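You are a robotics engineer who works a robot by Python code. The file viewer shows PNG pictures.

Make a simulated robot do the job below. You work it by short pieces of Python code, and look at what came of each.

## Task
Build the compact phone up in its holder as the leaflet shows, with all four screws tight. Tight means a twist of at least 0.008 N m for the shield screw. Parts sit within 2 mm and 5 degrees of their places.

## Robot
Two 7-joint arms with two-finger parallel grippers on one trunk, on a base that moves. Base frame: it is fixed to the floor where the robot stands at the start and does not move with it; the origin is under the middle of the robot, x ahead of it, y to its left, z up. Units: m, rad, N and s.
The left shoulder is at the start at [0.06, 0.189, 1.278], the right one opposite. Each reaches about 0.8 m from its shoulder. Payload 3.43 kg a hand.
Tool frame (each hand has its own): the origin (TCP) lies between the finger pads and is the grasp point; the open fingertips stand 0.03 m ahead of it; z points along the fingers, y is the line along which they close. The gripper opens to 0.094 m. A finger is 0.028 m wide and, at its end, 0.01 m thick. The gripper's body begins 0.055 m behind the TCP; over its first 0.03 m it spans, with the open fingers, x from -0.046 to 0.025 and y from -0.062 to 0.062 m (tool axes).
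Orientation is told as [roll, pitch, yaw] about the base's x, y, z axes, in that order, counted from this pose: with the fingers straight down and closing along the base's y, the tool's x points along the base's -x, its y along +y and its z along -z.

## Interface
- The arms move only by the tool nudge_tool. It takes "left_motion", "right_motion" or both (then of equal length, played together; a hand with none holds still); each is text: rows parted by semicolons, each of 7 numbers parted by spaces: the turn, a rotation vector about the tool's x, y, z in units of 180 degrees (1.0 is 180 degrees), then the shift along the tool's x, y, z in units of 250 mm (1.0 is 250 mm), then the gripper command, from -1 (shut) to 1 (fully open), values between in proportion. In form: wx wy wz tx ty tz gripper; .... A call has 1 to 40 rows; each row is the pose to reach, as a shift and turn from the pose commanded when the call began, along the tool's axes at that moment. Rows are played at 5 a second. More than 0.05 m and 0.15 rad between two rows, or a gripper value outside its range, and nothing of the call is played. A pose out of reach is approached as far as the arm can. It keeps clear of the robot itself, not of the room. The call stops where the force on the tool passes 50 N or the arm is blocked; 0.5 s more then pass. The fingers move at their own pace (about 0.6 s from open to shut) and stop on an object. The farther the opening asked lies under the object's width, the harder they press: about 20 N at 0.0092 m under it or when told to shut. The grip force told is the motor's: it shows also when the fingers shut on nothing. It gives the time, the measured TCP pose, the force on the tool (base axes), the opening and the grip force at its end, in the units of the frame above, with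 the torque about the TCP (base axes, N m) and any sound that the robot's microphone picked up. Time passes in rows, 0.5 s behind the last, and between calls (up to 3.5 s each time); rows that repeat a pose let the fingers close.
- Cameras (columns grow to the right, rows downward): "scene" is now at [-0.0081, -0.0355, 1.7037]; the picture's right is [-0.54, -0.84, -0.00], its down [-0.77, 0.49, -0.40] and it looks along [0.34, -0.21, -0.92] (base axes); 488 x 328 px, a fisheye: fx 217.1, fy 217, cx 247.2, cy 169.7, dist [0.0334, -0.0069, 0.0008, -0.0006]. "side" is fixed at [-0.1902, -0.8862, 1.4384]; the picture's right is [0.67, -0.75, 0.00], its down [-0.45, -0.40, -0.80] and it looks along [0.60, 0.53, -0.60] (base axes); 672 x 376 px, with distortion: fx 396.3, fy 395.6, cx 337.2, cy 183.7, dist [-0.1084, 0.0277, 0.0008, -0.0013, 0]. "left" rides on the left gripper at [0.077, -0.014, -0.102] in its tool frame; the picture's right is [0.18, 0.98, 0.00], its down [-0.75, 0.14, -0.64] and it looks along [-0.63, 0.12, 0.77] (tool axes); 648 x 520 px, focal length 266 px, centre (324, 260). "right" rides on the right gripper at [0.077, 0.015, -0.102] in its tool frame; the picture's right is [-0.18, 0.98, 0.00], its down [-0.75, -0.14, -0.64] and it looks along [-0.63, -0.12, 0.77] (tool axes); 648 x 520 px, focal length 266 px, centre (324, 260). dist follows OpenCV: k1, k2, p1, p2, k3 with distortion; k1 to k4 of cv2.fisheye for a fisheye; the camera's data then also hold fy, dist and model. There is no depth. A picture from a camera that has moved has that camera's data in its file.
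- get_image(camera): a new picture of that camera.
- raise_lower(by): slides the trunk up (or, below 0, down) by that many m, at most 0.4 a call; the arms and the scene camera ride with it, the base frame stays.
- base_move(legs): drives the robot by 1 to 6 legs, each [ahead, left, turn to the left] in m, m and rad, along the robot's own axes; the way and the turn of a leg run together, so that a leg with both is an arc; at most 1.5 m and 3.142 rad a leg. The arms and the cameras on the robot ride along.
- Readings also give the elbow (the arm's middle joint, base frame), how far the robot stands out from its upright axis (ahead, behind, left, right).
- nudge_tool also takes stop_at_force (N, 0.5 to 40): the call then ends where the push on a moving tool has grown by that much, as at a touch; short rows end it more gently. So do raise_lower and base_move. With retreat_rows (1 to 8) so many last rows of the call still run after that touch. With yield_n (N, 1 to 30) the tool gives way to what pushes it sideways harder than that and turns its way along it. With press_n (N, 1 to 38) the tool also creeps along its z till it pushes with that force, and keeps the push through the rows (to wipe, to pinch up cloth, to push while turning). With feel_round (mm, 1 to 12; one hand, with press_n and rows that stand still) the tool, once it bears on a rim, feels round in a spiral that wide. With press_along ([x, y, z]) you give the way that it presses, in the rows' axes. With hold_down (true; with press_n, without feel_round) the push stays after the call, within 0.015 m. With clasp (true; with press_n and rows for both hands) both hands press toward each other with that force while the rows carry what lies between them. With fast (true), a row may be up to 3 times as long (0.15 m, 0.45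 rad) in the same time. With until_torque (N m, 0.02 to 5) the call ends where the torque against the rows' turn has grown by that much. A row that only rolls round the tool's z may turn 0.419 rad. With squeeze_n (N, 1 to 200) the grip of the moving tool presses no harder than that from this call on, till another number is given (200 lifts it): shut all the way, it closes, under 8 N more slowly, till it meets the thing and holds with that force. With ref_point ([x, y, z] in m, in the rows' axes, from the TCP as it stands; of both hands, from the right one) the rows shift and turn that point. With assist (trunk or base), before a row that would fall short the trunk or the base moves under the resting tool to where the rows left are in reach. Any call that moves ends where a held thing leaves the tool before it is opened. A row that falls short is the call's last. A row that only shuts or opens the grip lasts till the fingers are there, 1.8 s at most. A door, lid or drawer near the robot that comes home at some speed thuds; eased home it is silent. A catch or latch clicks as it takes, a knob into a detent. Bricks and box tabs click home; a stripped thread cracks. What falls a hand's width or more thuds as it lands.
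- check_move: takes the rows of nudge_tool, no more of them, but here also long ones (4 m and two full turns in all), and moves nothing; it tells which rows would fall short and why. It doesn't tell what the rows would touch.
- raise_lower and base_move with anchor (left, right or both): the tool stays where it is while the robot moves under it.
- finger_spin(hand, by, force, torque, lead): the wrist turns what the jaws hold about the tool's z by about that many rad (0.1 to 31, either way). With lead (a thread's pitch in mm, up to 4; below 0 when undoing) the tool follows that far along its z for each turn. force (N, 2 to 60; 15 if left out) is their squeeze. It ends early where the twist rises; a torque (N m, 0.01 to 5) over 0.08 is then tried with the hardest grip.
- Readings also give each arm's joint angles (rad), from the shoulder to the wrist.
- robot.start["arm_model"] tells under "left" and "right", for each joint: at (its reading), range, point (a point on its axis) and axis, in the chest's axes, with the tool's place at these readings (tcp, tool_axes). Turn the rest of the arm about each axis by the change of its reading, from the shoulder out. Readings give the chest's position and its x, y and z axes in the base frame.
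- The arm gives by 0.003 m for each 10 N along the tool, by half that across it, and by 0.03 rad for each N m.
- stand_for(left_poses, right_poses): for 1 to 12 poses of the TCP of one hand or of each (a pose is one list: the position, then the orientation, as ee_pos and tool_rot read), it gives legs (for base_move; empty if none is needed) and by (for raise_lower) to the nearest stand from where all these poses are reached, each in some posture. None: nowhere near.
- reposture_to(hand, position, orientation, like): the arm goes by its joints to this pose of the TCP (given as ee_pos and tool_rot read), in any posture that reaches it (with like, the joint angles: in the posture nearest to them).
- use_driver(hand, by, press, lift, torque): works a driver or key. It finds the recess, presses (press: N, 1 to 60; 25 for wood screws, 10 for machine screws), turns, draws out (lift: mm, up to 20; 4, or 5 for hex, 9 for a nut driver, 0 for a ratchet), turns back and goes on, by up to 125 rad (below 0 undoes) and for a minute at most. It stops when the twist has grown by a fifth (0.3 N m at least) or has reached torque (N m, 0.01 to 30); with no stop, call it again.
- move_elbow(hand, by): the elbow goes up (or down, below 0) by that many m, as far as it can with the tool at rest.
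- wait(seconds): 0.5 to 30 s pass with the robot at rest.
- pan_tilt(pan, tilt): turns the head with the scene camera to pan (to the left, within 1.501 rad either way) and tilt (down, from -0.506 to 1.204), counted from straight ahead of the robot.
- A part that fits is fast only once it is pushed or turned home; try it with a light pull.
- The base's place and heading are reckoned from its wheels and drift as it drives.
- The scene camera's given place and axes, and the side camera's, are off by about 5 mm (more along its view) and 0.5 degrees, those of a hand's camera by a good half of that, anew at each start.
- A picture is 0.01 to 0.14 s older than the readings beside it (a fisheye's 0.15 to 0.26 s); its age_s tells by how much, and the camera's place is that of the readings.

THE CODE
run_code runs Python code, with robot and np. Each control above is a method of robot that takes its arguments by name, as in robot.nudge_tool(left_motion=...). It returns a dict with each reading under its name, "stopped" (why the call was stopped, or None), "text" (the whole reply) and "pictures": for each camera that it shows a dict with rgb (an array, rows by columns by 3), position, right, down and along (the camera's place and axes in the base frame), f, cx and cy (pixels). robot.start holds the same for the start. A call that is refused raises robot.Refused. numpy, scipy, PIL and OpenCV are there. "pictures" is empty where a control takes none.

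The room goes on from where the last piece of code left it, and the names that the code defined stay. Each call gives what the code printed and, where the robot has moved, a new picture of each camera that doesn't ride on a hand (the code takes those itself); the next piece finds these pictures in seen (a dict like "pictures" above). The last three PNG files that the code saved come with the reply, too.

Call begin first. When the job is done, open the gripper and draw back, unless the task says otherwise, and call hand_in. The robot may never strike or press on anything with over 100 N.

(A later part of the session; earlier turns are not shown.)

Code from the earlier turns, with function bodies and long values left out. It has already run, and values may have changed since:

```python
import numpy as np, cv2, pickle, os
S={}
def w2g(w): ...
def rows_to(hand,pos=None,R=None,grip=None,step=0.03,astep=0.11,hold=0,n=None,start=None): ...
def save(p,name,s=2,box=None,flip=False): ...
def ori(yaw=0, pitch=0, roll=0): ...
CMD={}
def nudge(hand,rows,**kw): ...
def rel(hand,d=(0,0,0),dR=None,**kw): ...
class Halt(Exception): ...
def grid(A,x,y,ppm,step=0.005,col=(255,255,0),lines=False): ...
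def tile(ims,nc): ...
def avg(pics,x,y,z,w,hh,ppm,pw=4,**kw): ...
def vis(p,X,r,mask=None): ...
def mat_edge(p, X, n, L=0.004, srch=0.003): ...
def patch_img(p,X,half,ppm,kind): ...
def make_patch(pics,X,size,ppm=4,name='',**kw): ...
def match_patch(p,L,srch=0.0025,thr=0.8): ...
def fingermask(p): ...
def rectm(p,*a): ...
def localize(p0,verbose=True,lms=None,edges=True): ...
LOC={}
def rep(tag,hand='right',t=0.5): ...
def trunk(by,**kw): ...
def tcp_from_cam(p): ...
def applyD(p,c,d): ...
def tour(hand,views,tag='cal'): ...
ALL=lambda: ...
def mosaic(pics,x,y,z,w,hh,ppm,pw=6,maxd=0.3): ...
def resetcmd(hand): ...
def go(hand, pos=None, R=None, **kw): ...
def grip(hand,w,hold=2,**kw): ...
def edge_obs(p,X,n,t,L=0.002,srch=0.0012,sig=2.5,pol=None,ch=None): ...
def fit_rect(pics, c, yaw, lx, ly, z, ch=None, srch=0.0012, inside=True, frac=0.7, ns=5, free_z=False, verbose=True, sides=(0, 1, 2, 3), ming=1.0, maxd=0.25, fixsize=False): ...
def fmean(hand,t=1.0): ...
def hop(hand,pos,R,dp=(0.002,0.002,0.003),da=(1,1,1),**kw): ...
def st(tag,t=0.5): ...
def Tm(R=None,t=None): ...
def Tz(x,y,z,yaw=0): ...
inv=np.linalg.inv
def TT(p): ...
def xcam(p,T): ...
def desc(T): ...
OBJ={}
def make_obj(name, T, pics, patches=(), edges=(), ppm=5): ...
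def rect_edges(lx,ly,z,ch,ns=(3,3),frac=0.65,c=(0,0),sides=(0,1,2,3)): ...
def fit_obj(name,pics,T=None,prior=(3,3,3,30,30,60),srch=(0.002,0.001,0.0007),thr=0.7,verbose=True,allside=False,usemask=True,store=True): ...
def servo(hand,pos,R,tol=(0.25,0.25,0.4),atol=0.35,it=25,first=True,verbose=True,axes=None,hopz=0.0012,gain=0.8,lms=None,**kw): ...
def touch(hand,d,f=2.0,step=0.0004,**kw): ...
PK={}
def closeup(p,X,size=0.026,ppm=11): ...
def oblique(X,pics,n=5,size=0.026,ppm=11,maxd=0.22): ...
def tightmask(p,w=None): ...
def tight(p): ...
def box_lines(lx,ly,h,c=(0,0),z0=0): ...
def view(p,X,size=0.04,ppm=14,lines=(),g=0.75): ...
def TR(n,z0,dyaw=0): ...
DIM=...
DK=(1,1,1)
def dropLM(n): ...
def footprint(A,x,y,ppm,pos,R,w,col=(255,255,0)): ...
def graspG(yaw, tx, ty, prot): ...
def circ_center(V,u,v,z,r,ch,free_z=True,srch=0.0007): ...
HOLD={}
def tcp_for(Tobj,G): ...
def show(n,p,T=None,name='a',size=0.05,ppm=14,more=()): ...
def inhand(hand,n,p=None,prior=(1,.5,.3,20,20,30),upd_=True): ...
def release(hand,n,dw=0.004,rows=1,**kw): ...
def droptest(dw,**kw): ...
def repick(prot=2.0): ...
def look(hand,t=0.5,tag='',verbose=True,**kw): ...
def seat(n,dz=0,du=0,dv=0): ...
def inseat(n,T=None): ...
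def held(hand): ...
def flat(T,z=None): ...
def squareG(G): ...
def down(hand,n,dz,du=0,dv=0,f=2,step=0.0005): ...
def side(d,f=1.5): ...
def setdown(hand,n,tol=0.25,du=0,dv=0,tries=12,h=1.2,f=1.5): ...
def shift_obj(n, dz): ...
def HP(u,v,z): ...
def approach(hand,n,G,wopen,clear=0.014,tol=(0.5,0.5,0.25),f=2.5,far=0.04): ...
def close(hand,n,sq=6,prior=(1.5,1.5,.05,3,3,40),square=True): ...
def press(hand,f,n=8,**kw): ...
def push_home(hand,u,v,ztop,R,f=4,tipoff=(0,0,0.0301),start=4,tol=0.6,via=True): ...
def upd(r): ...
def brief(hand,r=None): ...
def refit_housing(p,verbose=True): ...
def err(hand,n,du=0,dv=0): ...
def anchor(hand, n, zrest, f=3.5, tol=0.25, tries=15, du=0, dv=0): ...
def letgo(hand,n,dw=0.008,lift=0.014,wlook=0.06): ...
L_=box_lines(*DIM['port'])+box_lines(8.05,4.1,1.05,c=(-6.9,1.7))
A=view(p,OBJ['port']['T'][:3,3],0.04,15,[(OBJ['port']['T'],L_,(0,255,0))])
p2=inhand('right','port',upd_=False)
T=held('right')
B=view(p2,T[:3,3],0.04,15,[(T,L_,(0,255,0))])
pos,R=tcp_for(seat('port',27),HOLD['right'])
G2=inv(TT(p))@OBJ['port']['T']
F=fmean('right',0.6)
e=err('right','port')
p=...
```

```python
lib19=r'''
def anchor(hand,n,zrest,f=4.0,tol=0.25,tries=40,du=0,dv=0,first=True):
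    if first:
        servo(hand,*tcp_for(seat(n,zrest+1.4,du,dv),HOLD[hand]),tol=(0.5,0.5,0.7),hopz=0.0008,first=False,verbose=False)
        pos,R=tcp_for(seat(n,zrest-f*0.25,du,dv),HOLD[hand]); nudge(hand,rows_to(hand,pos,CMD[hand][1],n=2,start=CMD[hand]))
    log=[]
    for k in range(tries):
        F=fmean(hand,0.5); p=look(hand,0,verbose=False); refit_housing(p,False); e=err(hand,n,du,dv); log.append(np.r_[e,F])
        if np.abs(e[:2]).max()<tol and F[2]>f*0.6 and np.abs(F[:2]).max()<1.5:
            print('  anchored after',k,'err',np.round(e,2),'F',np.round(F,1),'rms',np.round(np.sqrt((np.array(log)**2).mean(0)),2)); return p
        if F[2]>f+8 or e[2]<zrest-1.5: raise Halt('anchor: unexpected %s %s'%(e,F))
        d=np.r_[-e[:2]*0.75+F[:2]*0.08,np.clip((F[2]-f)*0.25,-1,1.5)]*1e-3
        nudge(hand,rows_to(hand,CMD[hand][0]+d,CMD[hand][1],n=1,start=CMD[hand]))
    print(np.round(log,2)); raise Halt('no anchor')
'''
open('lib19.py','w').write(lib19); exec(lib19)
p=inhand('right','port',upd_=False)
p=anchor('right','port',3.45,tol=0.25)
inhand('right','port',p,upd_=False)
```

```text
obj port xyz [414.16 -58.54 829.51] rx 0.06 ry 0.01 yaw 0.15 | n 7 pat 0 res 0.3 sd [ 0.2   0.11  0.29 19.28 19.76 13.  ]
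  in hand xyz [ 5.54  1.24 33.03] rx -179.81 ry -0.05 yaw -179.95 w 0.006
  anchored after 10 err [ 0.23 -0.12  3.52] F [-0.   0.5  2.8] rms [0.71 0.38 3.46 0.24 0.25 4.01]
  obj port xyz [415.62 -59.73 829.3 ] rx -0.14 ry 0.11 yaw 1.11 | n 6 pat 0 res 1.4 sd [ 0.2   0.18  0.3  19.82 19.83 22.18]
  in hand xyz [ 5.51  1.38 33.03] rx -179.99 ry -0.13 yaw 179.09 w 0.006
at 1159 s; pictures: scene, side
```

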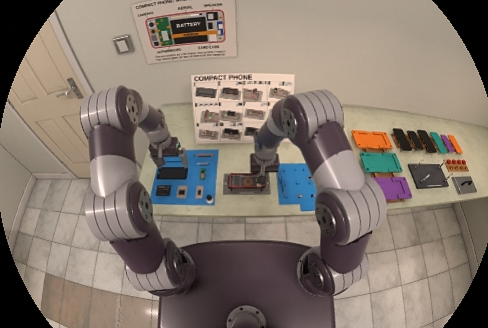

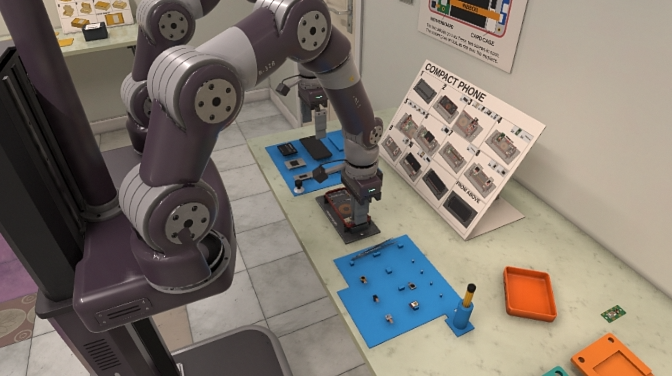

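```python
p=letgo('right','port',dw=0.005)
```

```text
hand shift [-0.37 -0.36 -0.01]
right p [ 0.4196 -0.0616  0.876 ] ypr [ 0.17  0.46 -0.29] F [ 0.6 -0.1 -0.1] w 0.06 gf 0.1 stop 
  housing xyz [418.92  -1.48 825.8 ] rx 0.00 ry 0.00 yaw 0.04 n 18
  obj port xyz [415.35 -59.93 825.8 ] rx 0.00 ry -0.01 yaw -0.30 | n 18 pat 1 res 0.7 sd [0.06 0.05 0.05 2.   1.97 6.06]
  landed xyz [-0.05 -0.03  0.  ] rx 0.00 ry -0.01 yaw -0.33
at 1163 s; pictures: scene, side, a.png
```

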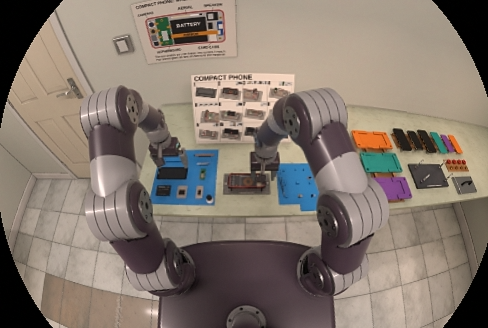

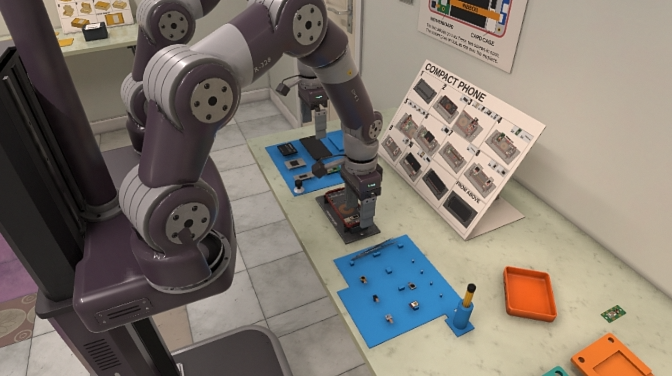

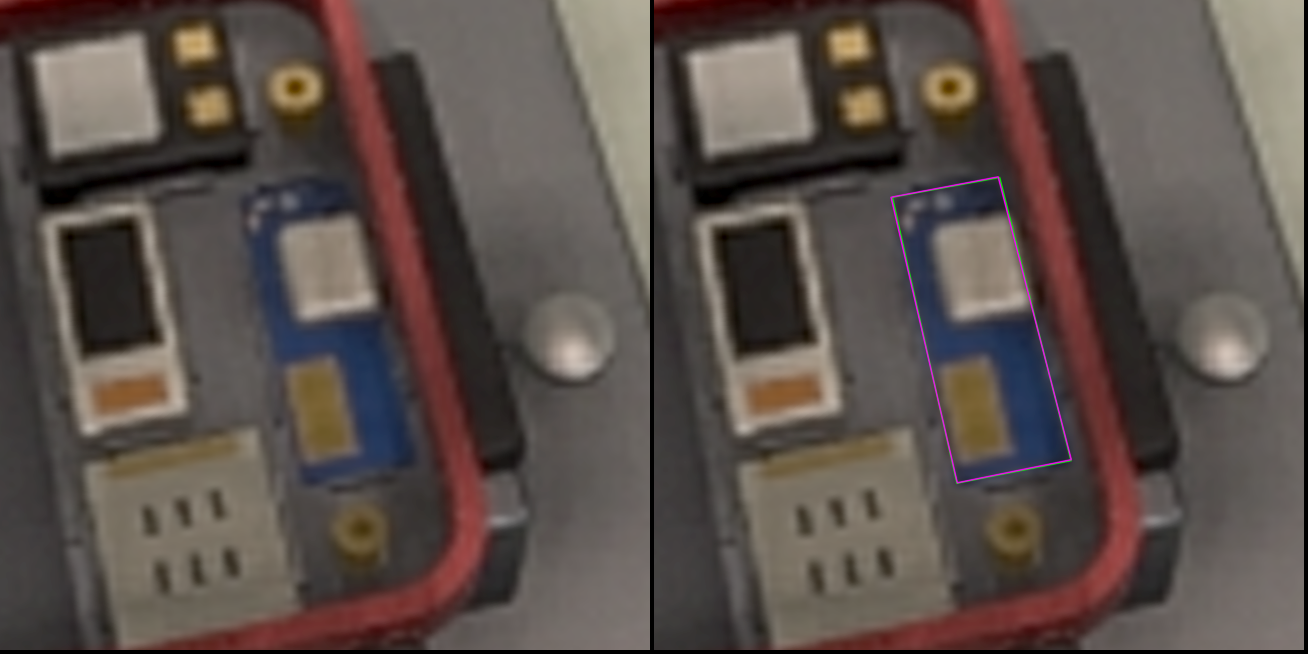

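```python
print(push_home('right',-4.5,-51.6,3.9,ori(0),tol=0.5))
grip('right',0.06,hold=0); p=look('right',verbose=False); refit_housing(p)
for n in ('port','speaker','motor','cage'): fit_obj(n,p,seat(n),prior=(2,2,.05,2,2,40),verbose=False); print(n,inseat(n))
go('right',[0.43,-0.22,0.92],ori(),grip=1)
A3=[LOC[i] for i in range(107) if i in LOC and LOC[i]['w']>0.09]
FL={}
for n,(c,a,b,z,ch) in {'board':((0.4588,0.1735),52,22.2,0.8119,(0,-0.5,1)),'aerial':((0.5088,0.1763),4.4,52.7,0.8134,(-1,0,0)),'ribbon':((0.5532,0.176),7.6,88.5,0.8113,None),'shieldL':((0.3788,0.2485),54.6,39.8,0.8114,(-1,0,0)),'shieldS':((0.3788,0.1783),54.6,26.2,0.8114,(-1,0,0)),'screen':((0.4638,0.3037),58.6,131.4,0.8127,(0,0.5,1))}.items():
    print(n,end=''); FL[n]=fit_rect(A3,c,0,a/1e3,b/1e3,z,ch=ch,free_z=True,srch=0.0012,ns=3,frac=0.6)
print('batt',end=''); FL['batt']=fit_rect(A3,(0.3818,0.3255),2.4,0.045,0.059,0.8148,ch=(0,0.5,1),free_z=True,srch=0.002,ns=3,frac=0.5)
```

```text
>> heard: snap
right p [ 0.4135 -0.0539  0.8607] ypr [ 0.17 -0.11  0.11] F [-0.7 -0.5  0.3] w 0.0005 gf 0.5 stop stopped in row 9 (right hand): the force on the tool changed
  touch: snap True tip [ -5.01 -52.24   4.15]
  press: snap False F [0.1 0.3 4.5] tip [ -5.   -52.45   3.99]
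True
right p [ 0.414  -0.054   0.8756] ypr [ 0.17 -0.23  0.11] F [-0.1  0.4  0. ] w 0.0603 gf 0.1 stop 
  housing xyz [419.11  -1.47 825.8 ] rx 0.00 ry 0.00 yaw 0.05 n 18
port xyz [-0.04  0.07  0.  ] rx 0.01 ry 0.00 yaw -0.33
speaker xyz [0.06 0.02 0.01] rx -0.00 ry -0.02 yaw -0.33
motor xyz [ 0.03  0.01 -0.  ] rx 0.00 ry 0.01 yaw 0.30
cage xyz [-0.    0.03 -0.  ] rx -0.01 ry 0.01 yaw 1.28
right p [ 0.4257 -0.2199  0.924 ] ypr [0.34 0.17 0.11] F [ 0.7 -0.2 -1.3] w 0.0939 gf 0.0 stop 
board  rect c [458.74 173.62] yaw -0.04 size [51.71 21.71] z 811.88 n [36 16 17 22] mad 0.08
aerial  rect c [508.75 176.56] yaw -0.03 size [ 4.41 53.11] z 813.36 n [29  5 19 31] mad 0.06
ribbon  rect c [553.7  176.44] yaw -0.04 size [ 7.64 88.66] z 811.17 n [27  0 15 17] mad 0.08
shieldL  rect c [378.81 248.62] yaw 0.01 size [54.87 39.51] z 811.34 n [22 15 24 12] mad 0.03
shieldS  rect c [378.79 178.61] yaw -0.00 size [54.64 26.39] z 811.48 n [32 21 23 18] mad 0.06
screen  rect c [463.88 303.71] yaw -0.02 size [ 58.64 131.48] z 812.50 n [25 14 19 12] mad 0.08
batt  rect c [382.51 326.41] yaw 2.04 size [45.08 59.02] z 814.40 n [13  9 18  3] mad 0.05
at 1178 s; pictures: scene, side
```

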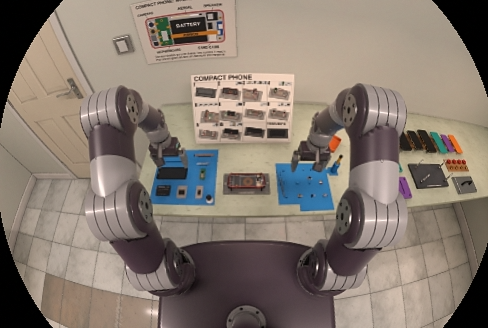

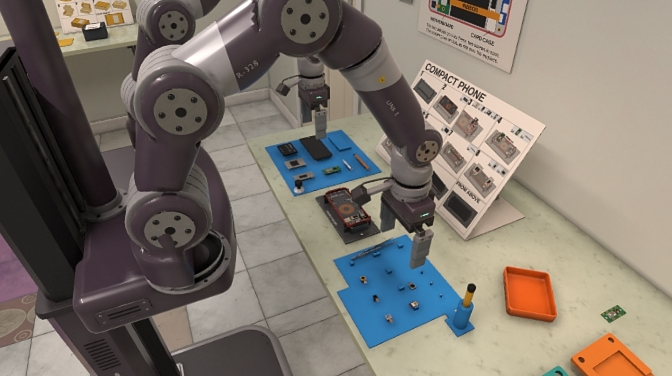

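```python
ZP=0.811
TL_=lambda n,z=ZP:Tz(FL[n][0],FL[n][1],z,np.degrees(FL[n][2]))
VB=[xcam(p,inv(TL_('board'))) for p in A3]
for u in (21.4,-21.5): print('hole',circ_center(VB,u,-0.3,0.85,1.1,None,free_z=False,srch=0.0015))
print('can',end=''); fit_rect(VB,(-0.0075,0),0,0.019,0.0103,0.0025,ch=(-1,0,0),free_z=True,srch=0.001,ns=2,frac=0.5)
print('chip',end=''); fit_rect(VB,(0.0097,0),0,0.009,0.0085,0.0018,ch=(0,1,0),free_z=True,srch=0.001,ns=2,frac=0.5)
VA=[xcam(p,inv(TL_('aerial'))) for p in A3]
save(tile([grid(avg(VB,0,0,0.0009,0.03,0.06,14,r=0.015,maxd=0.2,mincos=0.8),0,0,14),np.vstack([grid(avg(VA,0,0,0.0024,0.06,0.016,16,r=0.015,maxd=0.2,mincos=0.75),0,0,16),np.hstack(oblique([0.5088,0.1765,0.812],A3,size=0.06,ppm=8,n=2))])],2),'a',1)
save(tile(oblique([0.4588,0.1735,0.812],A3,size=0.06,ppm=8),3),'b',1)
```

```text
hole (array([21.51, -0.03,  0.85,  1.87]), 70)
hole (array([-21.5 ,  -0.04,   0.85,   1.98]), 81)
can  rect c [-7.49  0.24] yaw -0.23 size [18.88 10.19] z 2.64 n [26 10 12 13] mad 0.05
chip  rect c [9.49 0.21] yaw 0.09 size [8.8  8.24] z 1.80 n [24  8 11 18] mad 0.05
at 1178 s; pictures: a.png, b.png
```

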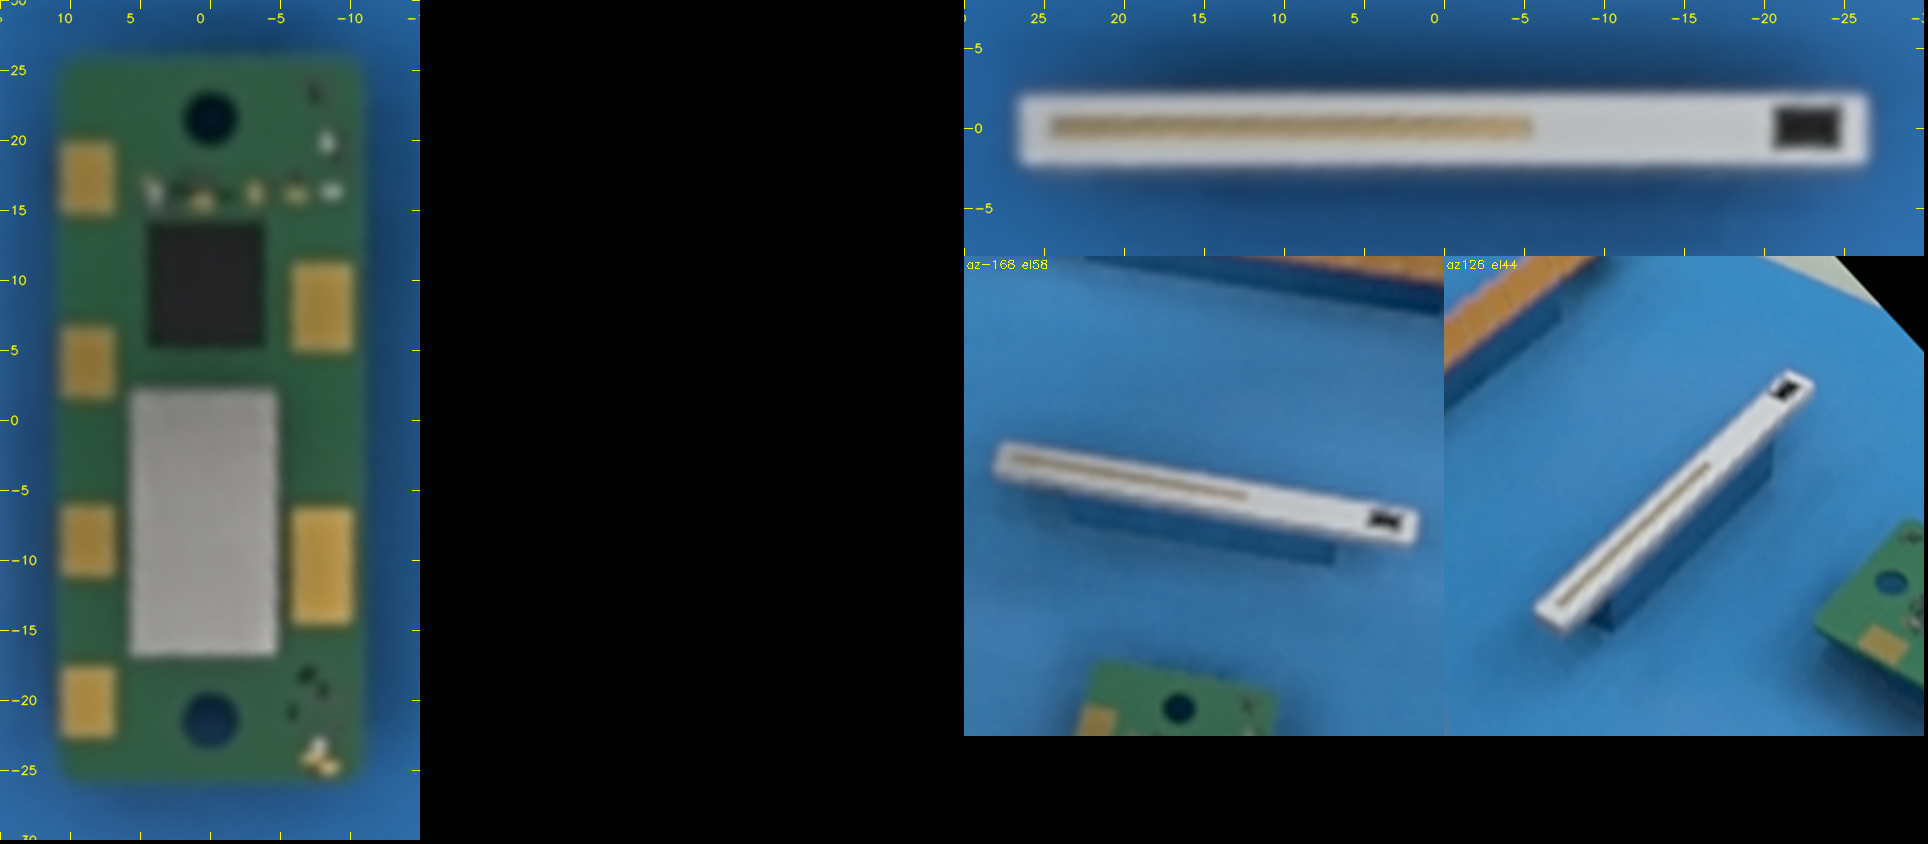

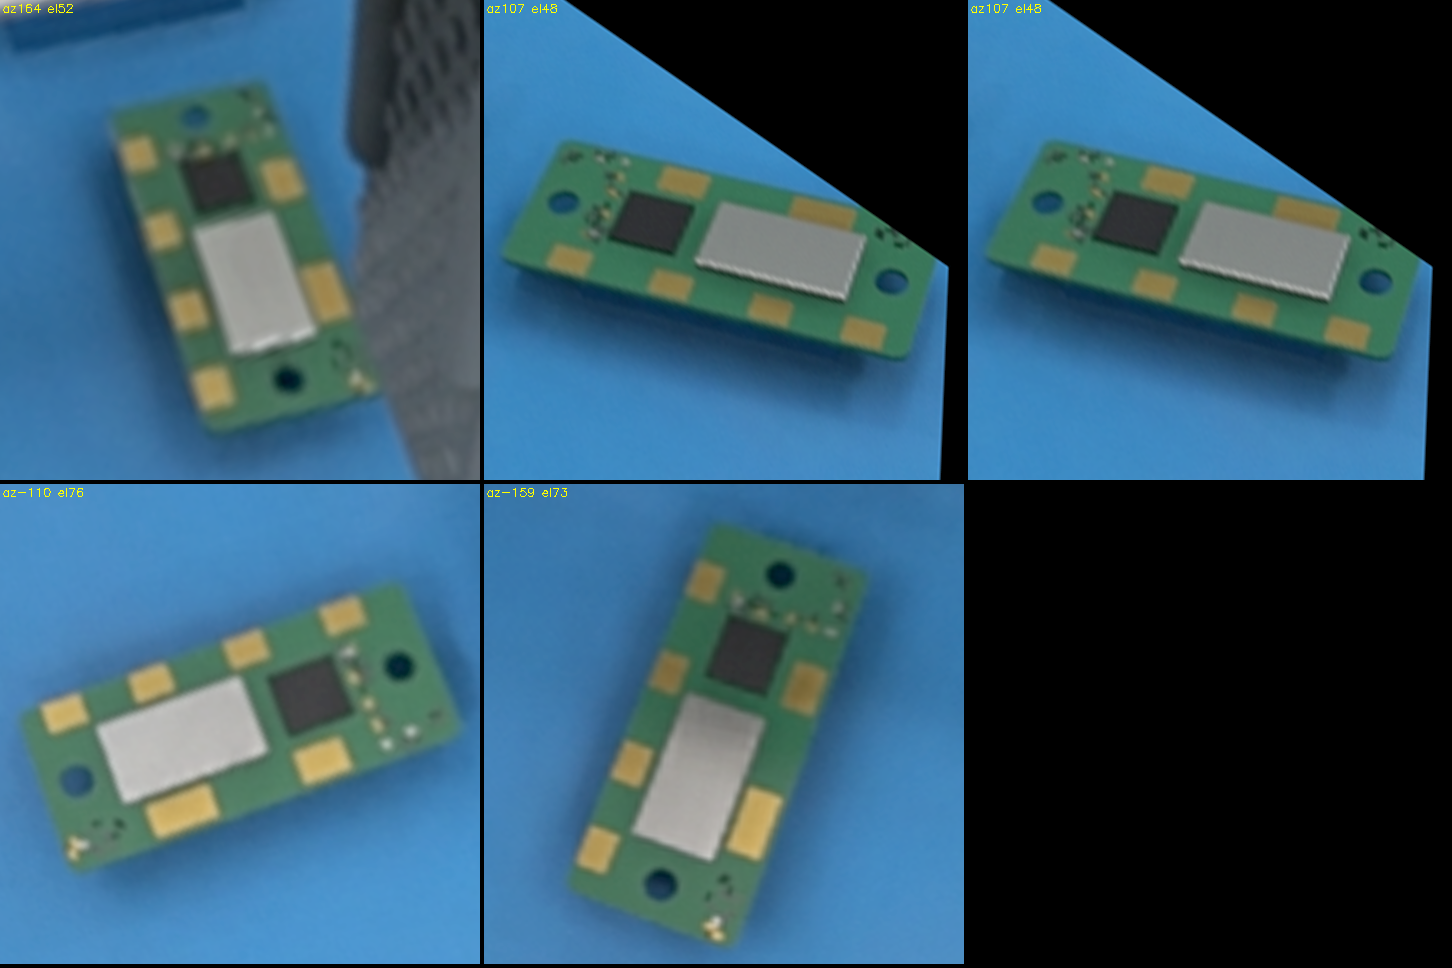

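```python
AL=[p for p in A3 if p['cam']=='left']
GOLD=(-1,-0.3,0.5)
make_obj('board',TL_('board'),AL,[(u,8.4,1.0,4.6) for u in ()]+[(21.5,0,0.85,5.6),(-21.5,0,0.85,5.6),(16.2,-3,1.1,4.5),(-23.5,-7.6,1.1,4.2)],
  rect_edges(18.9,10.2,2.64,None,c=(-7.49,0.24),ns=(3,2),frac=0.6)+rect_edges(8.8,8.24,1.8,None,c=(9.49,0.21),ns=(1,1))
  +sum([rect_edges(5.0,3.9,1.0,GOLD,c=(u,8.75),ns=(1,1),sides=(0,1,3)) for u in(17.3,4.05,-8.7,-20.2)],[])+rect_edges(6.3,4.3,1.0,GOLD,c=(8.1,-8.05),ns=(1,1))+rect_edges(8.2,4.3,1.0,GOLD,c=(-10.45,-8.05),ns=(1,1)),ppm=6)
make_obj('aerial',TL_('aerial'),AL,[],rect_edges(2.6,4.3,2.45,DK,c=(0,-22.7),ns=(1,1))+rect_edges(4.4,53.1,2.36,None,ns=(1,7),frac=0.85)+[(0,24.6,2.4,0,1,0.3,(0,0.3,1)),(0,-5.5,2.4,0,-1,0.3,(0,0.3,1))],ppm=6)
DIM.update({'board':(52,22,0.85),'aerial':(4.4,52.8,2.4)})
for n in('board','aerial'): fit_obj(n,AL,store=False,prior=(3,3,3,3,3,60))
go('left',[0.46,0.2,0.88],ori(),grip=w2g(0.029),step=0.02)
p=approach('left','board',graspG(0,0,0,-0.5),0.029,tol=(0.6,0.4,0.3))
show('board',p,size=0.07,ppm=10)
```

```text
obj board xyz [458.73 173.63 811.02] rx -0.14 ry -0.01 yaw -0.08 | n 581 pat 59 res 0.6 sd [0.01 0.01 0.01 1.67 0.87 0.47]
  obj aerial xyz [508.71 176.54 811.1 ] rx 0.14 ry -0.00 yaw 0.08 | n 186 pat 0 res 0.7 sd [0.02 0.02 0.03 1.46 2.98 0.88]
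left p [0.4558 0.2022 0.8808] ypr [-0.11  0.11  0.23] F [-0.7  0.8 -0.5] w 0.046 gf 0.1 stop 
  servo left it 5 ok err mm [ 0.47 -0.09 -0.86] deg [-0.06  0.14 -0.26] sd [0.03 0.02 0.02] id 797 F [-0.6  0.1 -0.3]
  obj board xyz [458.72 173.62 811.01] rx -0.01 ry -0.02 yaw -0.03 | n 33 pat 3 res 0.6 sd [0.04 0.03 0.05 1.96 1.83 1.82]
  servo left it 11 ok err mm [-0.49 -0.28 -0.27] deg [-0.07 -0.28  0.24] sd [0.02 0.02 0.02] id 809 F [ 0.   0.7 -0.5]
at 1196 s; pictures: scene, side, a.png
```

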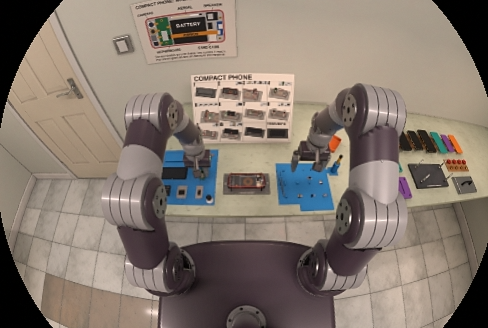

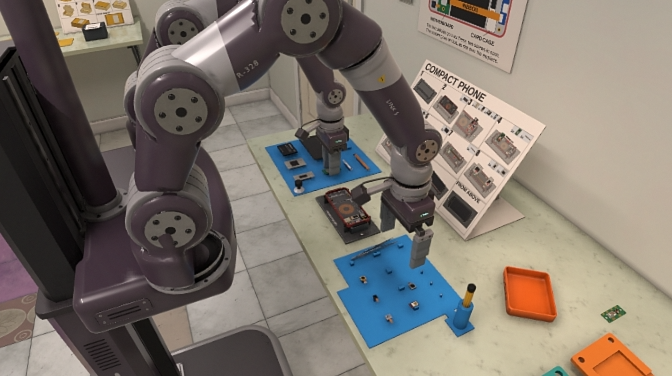

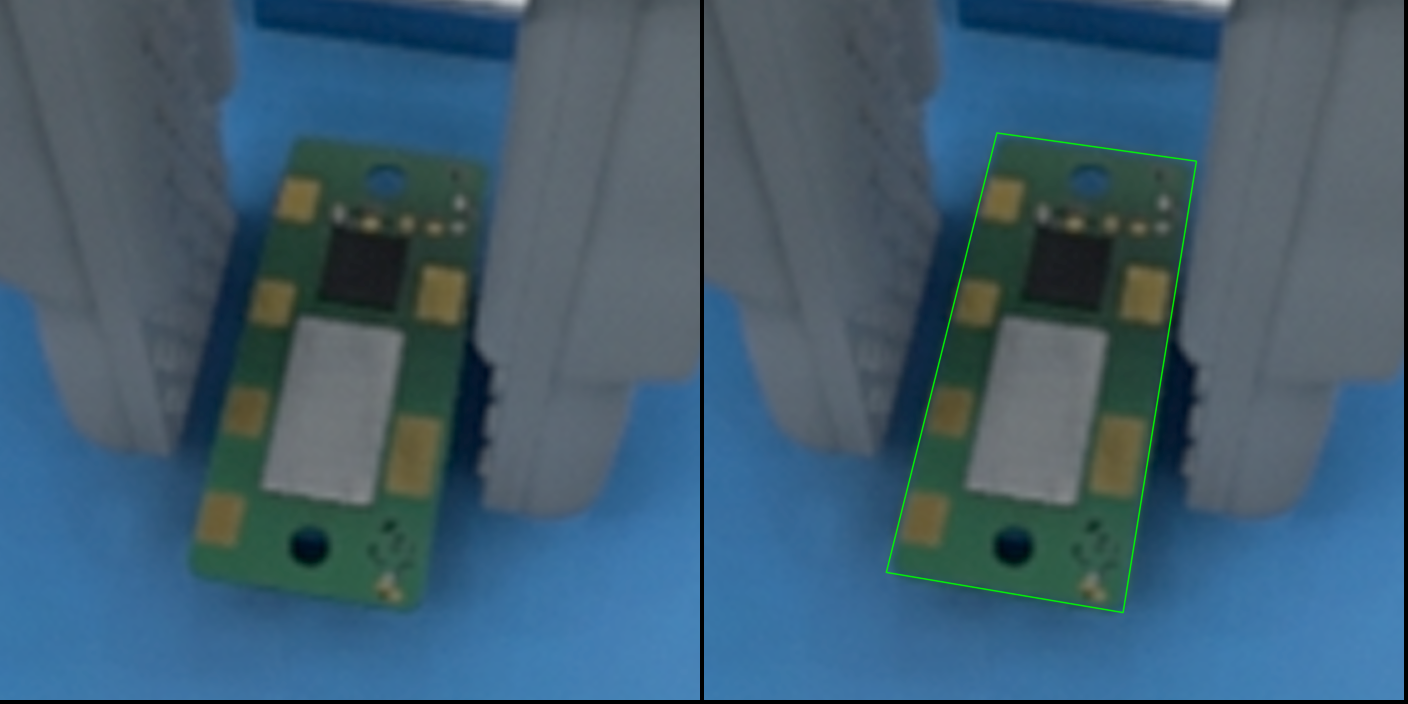

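```python
p=close('left','board',sq=7)
rel('left',[0,0,0.004],step=0.001,quiet=True); p=inhand('left','board',upd_=False)
G2=inv(TT(p))@OBJ['board']['T']
assert np.abs(G2[:3,3]-HOLD['left'][:3,3]).max()<0.0005
rel('left',[0,0,0.04],step=0.008,quiet=True)
PK['board']=np.array([-0.1,36.45,52,22])
go('left',*tcp_for(seat('board',27),HOLD['left']),step=0.02)
p=servo('left',*tcp_for(seat('board',9),HOLD['left']),tol=(0.4,0.4,1),atol=0.25); refit_housing(p); inhand('left','board',p,upd_=False)
show('board',p,size=0.07,ppm=10)
```

```text
left p [0.4586 0.173  0.841 ] ypr [ 0.23 -0.06  0.06] F [ 1.   0.3 -0.3] w 0.022 gf 6.1 stop 
  obj board xyz [459.53 173.02 811.01] rx 0.01 ry -0.04 yaw -0.07 | n 29 pat 3 res 0.4 sd [0.04 0.03 0.05 2.84 2.39 1.8 ]
  in hand xyz [-0.76  0.21 29.03] rx -179.97 ry -0.00 yaw -179.73
  obj board xyz [458.94 172.71 815.31] rx -0.05 ry 0.10 yaw -0.10 | n 29 pat 3 res 0.3 sd [0.14 0.04 0.25 8.27 5.26 1.91]
  in hand xyz [-0.69  0.17 28.86] rx 179.98 ry -0.12 yaw -179.70 w 0.022
left p [0.4143 0.0354 0.8806] ypr [ 0.23 -0.06  0.17] F [ 0.  -0.3 -0.5] w 0.022 gf 6.1 stop 
  servo left it 3 ok err mm [ 0.16 -0.26  0.81] deg [-0.01 -0.02  0.16] sd [0.03 0.03 0.02] id 815 F [-0.9 -0.9 -1. ]
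  housing xyz [419.06  -1.55 825.8 ] rx 0.00 ry 0.00 yaw 0.04 n 13
  obj board xyz [419.06  34.68 835.83] rx -0.02 ry 0.07 yaw -0.07 | n 31 pat 4 res 0.4 sd [0.14 0.04 0.25 8.   4.72 1.68]
  in hand xyz [-0.67  0.17 28.8 ] rx 179.99 ry -0.10 yaw -179.72 w 0.022
at 1207 s; pictures: scene, side, a.png
```

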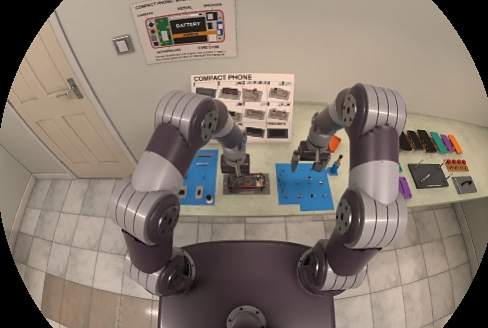

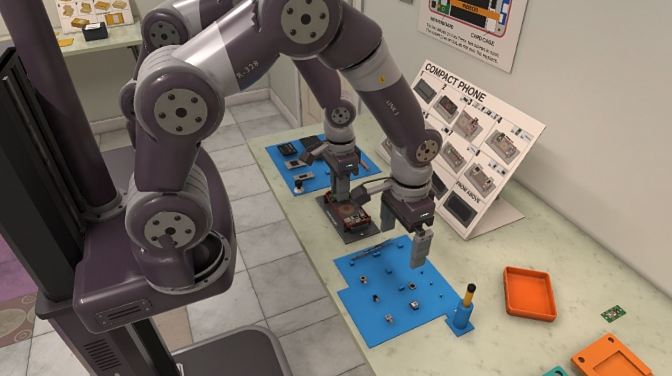

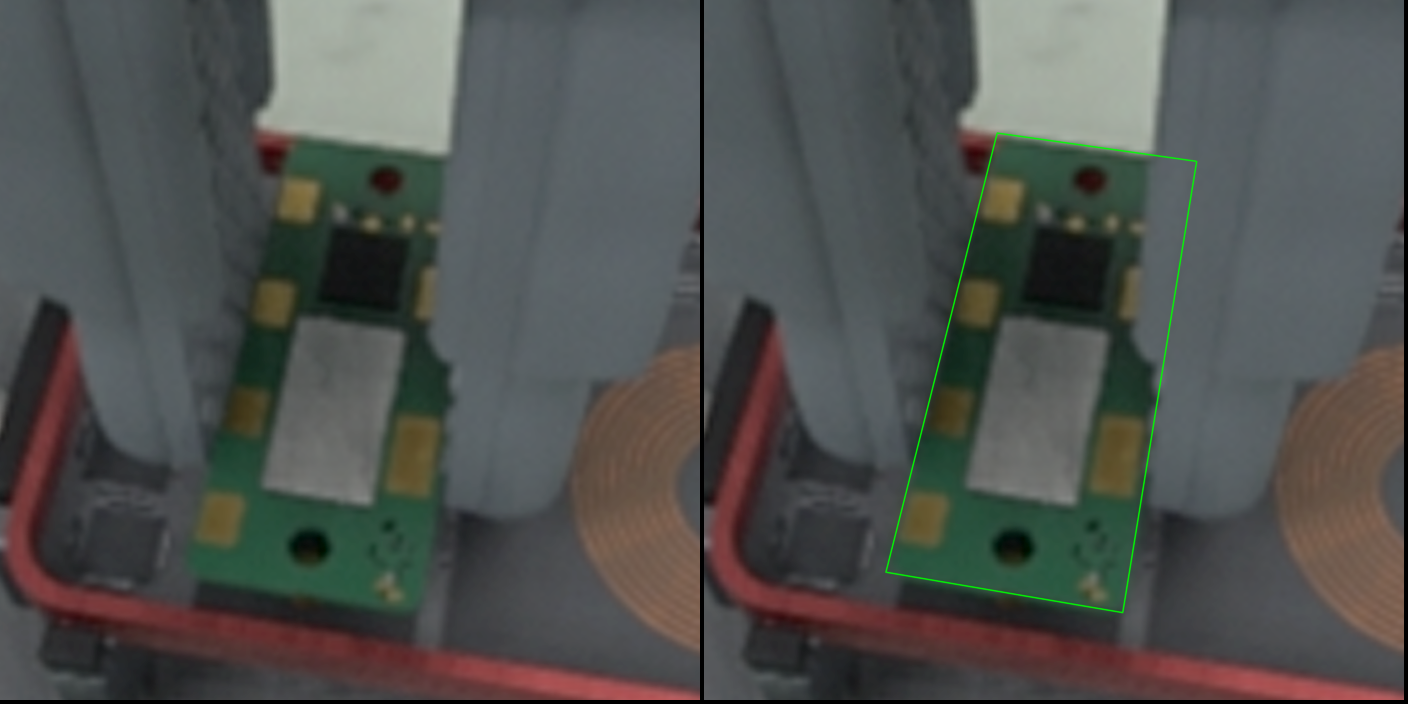

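```python
G=inv(TT(p))@flat(OBJ['board']['T']); G[:3,3]=[-0.00072,0.00017,0.0289]; HOLD['left']=G; print(desc(G))
p=down('left','board',7.0)
p=servo('left',*tcp_for(seat('board',6.2),HOLD['left']),tol=(0.2,0.2,0.5),atol=0.2,hopz=0.0008,first=False,it=40)
for k in range(12):
    p=down('left','board',3.3,f=1.5,step=0.0008); e=err('left','board')
    if e[2]<4.3: break
inhand('left','board',p,upd_=False,prior=(1,.5,1,40,40,30)); refit_housing(p)
show('board',p,size=0.07,ppm=10)
```

```text
xyz [-0.72  0.17 28.9 ] rx -179.99 ry -0.02 yaw -179.72
  down: stopped False F [0.  0.3 0.2] by hand xyz [ 0.86 -0.41  7.92] rx 0.01 ry 0.03 yaw -0.12
  servo left it 4 ok err mm [ 0.03 -0.05 -0.05] deg [-0.01  0.03 -0.13] sd [0.03 0.03 0.02] id 821 F [-0.  -0.2  0. ]
  down: stopped True F [-0.1 -0.6  0.7] by hand xyz [ 0.48 -0.5   4.94] rx -0.02 ry -0.01 yaw -0.13
  down: stopped True F [-0.3  0.2 -0.2] by hand xyz [ 0.36 -0.79  5.03] rx -0.01 ry 0.02 yaw -0.12
  down: stopped True F [-0.2  0.2  0.1] by hand xyz [ 0.64 -1.09  4.97] rx 0.01 ry -0.01 yaw -0.12
  down: stopped True F [-0.2  0.1  0.7] by hand xyz [1.15 0.11 5.04] rx -0.02 ry 0.09 yaw -0.10
  down: stopped True F [-0.3  0.1  0.1] by hand xyz [1.19 0.69 4.85] rx -0.01 ry 0.04 yaw -0.11
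  down: stopped True F [ 0.3 -0.   0.1] by hand xyz [-0.6   0.39  4.02] rx -0.01 ry 0.05 yaw -0.11
  obj board xyz [418.12  35.26 830.33] rx 0.10 ry 0.30 yaw -0.07 | n 27 pat 2 res 0.4 sd [0.25 0.06 0.43 8.93 7.33 2.07]
  in hand xyz [-0.5   0.13 28.39] rx -179.88 ry -0.28 yaw -179.73 w 0.022
  housing xyz [418.57  -1.37 825.8 ] rx 0.00 ry 0.00 yaw -0.00 n 17
at 1224 s; pictures: scene, side, a.png
```

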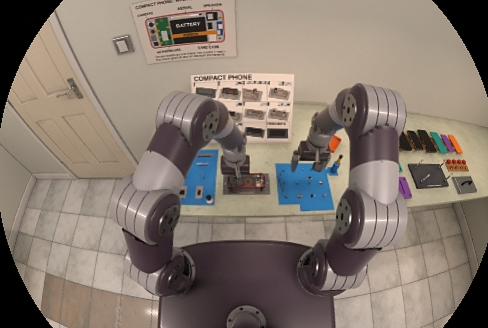

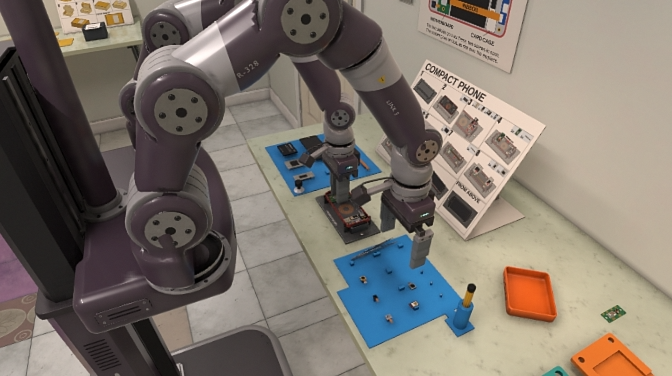

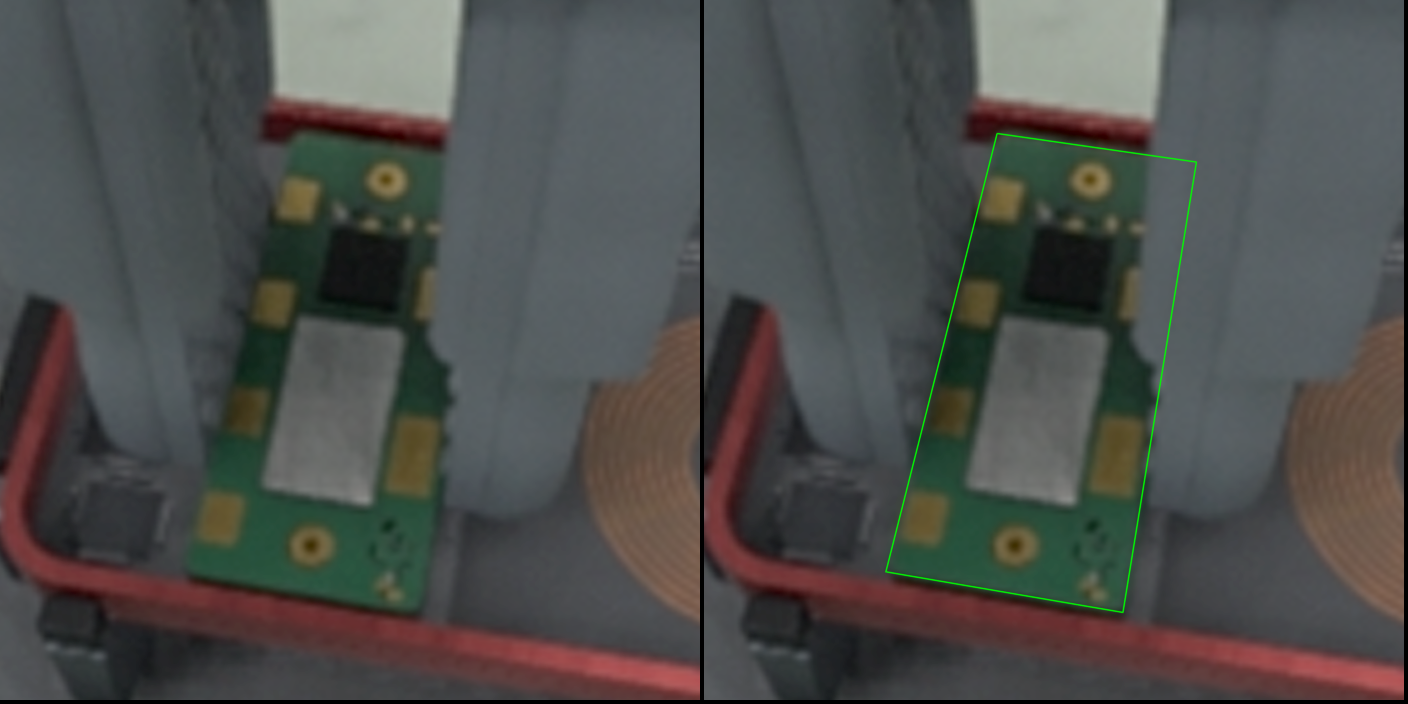

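```python
p=down('left','board',2.0,f=3,step=0.0005)
e=err('left','board')
if e[2]<3.6: p=letgo('left','board',dw=0.004)
```

```text
down: stopped True F [0.4 1.5 1.7] by hand xyz [ 0.48 -0.32  2.83] rx 0.07 ry -0.02 yaw -0.08
  hand shift [-0.21 -0.51  0.25]
left p [0.4168 0.035  0.872 ] ypr [-0.29 -0.23  0.17] F [-0.2 -0.2  0.5] w 0.0596 gf 0.0 stop 
  housing xyz [418.75  -1.54 825.8 ] rx 0.00 ry 0.00 yaw -0.05 n 16
  obj board xyz [418.78  35.   825.8 ] rx -0.00 ry 0.01 yaw 0.18 | n 31 pat 2 res 0.5 sd [0.04 0.03 0.05 1.96 1.85 2.01]
  landed xyz [0.1  0.09 0.  ] rx -0.00 ry 0.01 yaw 0.22
at 1231 s; pictures: scene, side, a.png
```

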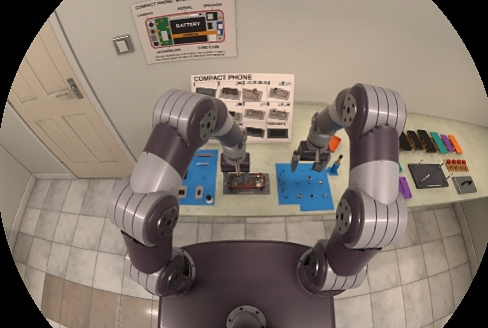

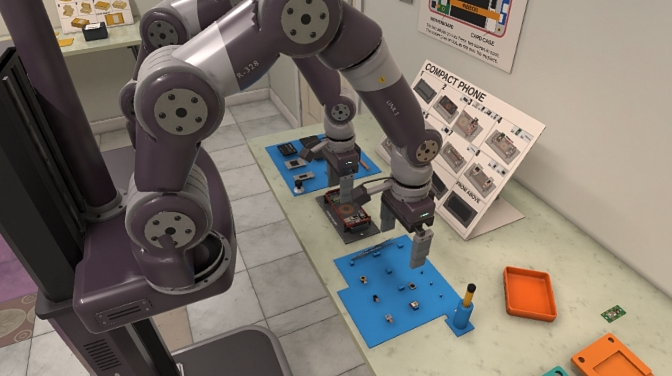

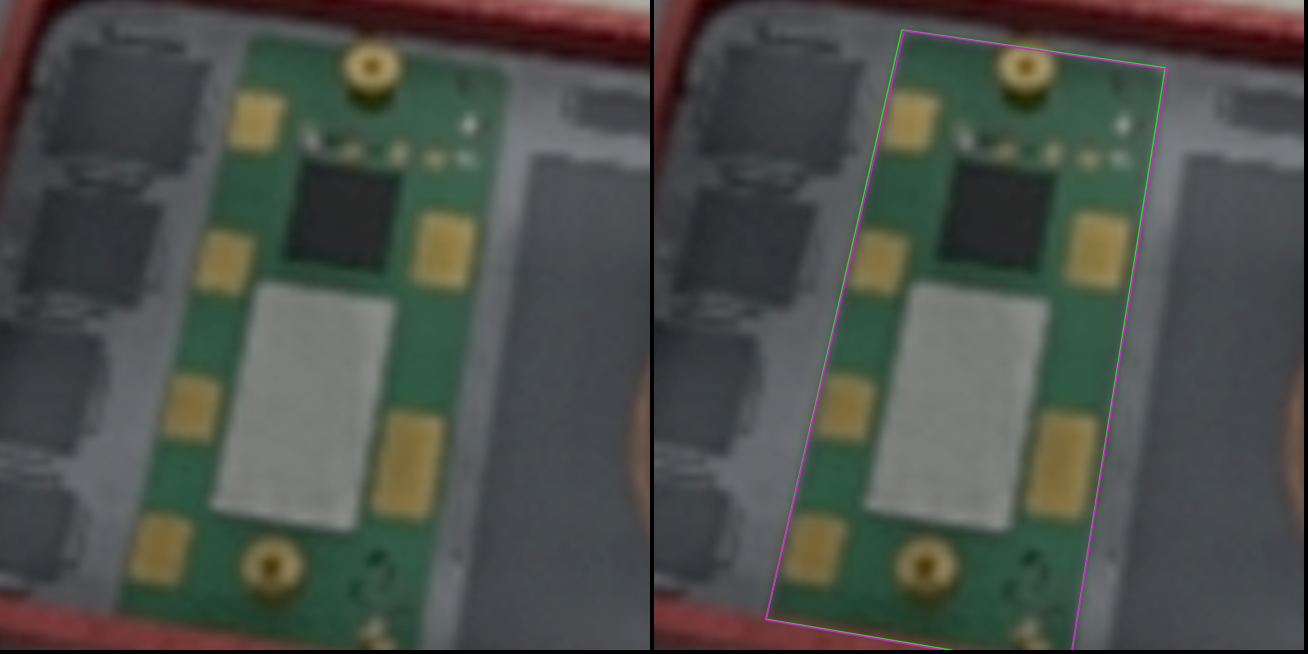

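```python
import inspect, glob, os
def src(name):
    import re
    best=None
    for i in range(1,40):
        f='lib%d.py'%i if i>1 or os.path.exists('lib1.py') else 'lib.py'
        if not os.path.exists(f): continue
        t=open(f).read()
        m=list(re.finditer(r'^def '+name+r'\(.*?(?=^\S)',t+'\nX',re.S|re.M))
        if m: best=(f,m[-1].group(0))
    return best
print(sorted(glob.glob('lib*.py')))
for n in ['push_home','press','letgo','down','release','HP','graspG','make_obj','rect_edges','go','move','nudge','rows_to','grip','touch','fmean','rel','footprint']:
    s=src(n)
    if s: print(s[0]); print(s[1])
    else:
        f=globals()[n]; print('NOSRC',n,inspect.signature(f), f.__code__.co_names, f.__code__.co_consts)
```

```text
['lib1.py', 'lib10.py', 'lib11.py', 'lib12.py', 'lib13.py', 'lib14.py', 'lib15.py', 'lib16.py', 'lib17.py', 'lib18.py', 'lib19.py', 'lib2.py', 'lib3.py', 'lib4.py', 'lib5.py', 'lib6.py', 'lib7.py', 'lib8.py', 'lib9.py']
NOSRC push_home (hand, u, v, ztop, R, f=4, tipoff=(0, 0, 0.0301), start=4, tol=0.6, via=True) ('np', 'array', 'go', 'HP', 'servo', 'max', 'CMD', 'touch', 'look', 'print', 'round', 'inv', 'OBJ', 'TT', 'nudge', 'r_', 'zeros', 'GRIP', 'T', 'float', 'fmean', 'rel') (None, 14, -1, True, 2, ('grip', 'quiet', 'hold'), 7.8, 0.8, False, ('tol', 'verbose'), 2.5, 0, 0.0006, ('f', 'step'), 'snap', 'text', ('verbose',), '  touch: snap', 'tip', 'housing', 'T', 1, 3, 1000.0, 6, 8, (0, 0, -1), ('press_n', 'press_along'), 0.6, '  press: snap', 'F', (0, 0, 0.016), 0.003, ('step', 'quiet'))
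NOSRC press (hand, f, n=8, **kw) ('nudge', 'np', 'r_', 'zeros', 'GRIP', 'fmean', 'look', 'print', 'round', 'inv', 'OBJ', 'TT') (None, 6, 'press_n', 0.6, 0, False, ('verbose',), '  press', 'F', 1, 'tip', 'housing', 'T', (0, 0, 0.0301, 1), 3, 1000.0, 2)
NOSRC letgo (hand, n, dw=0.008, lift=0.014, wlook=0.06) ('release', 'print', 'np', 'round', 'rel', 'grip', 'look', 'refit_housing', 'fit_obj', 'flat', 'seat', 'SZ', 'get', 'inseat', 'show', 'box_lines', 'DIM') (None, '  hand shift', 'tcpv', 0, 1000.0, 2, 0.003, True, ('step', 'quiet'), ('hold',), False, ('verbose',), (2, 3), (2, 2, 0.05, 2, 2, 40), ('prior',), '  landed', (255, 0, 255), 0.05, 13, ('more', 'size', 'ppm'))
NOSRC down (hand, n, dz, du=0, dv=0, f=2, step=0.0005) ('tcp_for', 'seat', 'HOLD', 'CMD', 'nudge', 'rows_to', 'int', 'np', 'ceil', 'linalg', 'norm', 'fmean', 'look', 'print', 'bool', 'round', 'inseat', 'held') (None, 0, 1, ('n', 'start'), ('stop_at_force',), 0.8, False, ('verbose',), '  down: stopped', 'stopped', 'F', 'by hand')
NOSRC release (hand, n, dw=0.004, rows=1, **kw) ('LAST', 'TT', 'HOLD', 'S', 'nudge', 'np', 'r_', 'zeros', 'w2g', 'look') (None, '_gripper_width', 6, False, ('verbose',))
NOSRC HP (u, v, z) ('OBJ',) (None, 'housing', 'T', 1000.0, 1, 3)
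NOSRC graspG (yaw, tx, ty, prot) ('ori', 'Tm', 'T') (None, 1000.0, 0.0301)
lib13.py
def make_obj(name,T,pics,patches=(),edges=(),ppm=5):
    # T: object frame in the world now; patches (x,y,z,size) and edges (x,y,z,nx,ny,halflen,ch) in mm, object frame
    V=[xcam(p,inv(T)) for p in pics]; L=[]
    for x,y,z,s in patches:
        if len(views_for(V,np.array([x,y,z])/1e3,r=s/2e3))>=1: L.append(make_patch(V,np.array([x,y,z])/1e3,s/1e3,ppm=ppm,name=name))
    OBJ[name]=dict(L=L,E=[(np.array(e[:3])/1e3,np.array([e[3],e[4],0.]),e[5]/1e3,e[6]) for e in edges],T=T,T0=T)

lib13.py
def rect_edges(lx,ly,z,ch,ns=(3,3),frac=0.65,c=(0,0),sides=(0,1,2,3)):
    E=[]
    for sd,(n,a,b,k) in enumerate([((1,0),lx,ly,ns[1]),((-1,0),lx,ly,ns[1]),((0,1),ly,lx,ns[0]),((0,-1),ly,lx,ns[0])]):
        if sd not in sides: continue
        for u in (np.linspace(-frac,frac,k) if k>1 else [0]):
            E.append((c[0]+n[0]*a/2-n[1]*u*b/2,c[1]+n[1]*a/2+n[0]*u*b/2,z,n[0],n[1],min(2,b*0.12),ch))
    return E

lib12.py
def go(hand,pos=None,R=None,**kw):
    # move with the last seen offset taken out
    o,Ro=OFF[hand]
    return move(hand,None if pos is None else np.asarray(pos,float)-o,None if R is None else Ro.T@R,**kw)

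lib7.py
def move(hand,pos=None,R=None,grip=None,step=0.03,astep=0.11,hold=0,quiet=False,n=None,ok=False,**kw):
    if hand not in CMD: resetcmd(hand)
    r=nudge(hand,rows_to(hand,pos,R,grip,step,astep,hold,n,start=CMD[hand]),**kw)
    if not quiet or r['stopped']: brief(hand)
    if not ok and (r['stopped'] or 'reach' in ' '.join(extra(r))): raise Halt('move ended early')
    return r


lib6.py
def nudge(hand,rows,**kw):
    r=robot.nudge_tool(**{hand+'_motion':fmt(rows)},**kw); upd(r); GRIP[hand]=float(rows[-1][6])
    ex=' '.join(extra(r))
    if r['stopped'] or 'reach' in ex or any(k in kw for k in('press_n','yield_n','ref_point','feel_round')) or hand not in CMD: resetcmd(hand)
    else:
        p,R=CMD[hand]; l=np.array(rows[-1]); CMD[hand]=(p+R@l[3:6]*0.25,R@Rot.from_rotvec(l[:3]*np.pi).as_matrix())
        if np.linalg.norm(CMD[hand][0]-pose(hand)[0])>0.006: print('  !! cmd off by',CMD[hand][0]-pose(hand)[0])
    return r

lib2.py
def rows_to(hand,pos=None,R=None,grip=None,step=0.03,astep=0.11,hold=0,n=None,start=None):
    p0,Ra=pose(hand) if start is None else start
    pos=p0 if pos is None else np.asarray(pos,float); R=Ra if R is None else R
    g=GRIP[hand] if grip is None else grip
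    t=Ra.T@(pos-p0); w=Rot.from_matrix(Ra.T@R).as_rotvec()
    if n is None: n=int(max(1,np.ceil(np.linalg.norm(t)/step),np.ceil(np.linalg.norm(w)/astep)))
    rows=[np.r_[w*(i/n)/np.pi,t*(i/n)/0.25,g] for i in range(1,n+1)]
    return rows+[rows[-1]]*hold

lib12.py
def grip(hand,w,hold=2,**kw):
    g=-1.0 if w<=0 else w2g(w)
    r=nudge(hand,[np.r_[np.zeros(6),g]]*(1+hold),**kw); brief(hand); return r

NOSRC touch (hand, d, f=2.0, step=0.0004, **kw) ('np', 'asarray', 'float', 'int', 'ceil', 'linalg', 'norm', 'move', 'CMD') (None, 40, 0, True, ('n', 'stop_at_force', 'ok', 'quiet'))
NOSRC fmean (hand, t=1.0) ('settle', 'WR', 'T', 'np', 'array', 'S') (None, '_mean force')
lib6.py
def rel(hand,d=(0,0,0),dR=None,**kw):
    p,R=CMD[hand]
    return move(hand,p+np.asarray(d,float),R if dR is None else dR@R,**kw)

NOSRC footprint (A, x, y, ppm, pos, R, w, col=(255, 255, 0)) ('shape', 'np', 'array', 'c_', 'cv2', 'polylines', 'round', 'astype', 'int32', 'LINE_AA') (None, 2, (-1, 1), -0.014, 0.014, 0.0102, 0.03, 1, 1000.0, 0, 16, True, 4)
at 1231 s; pictures: none, as the robot has not moved
```

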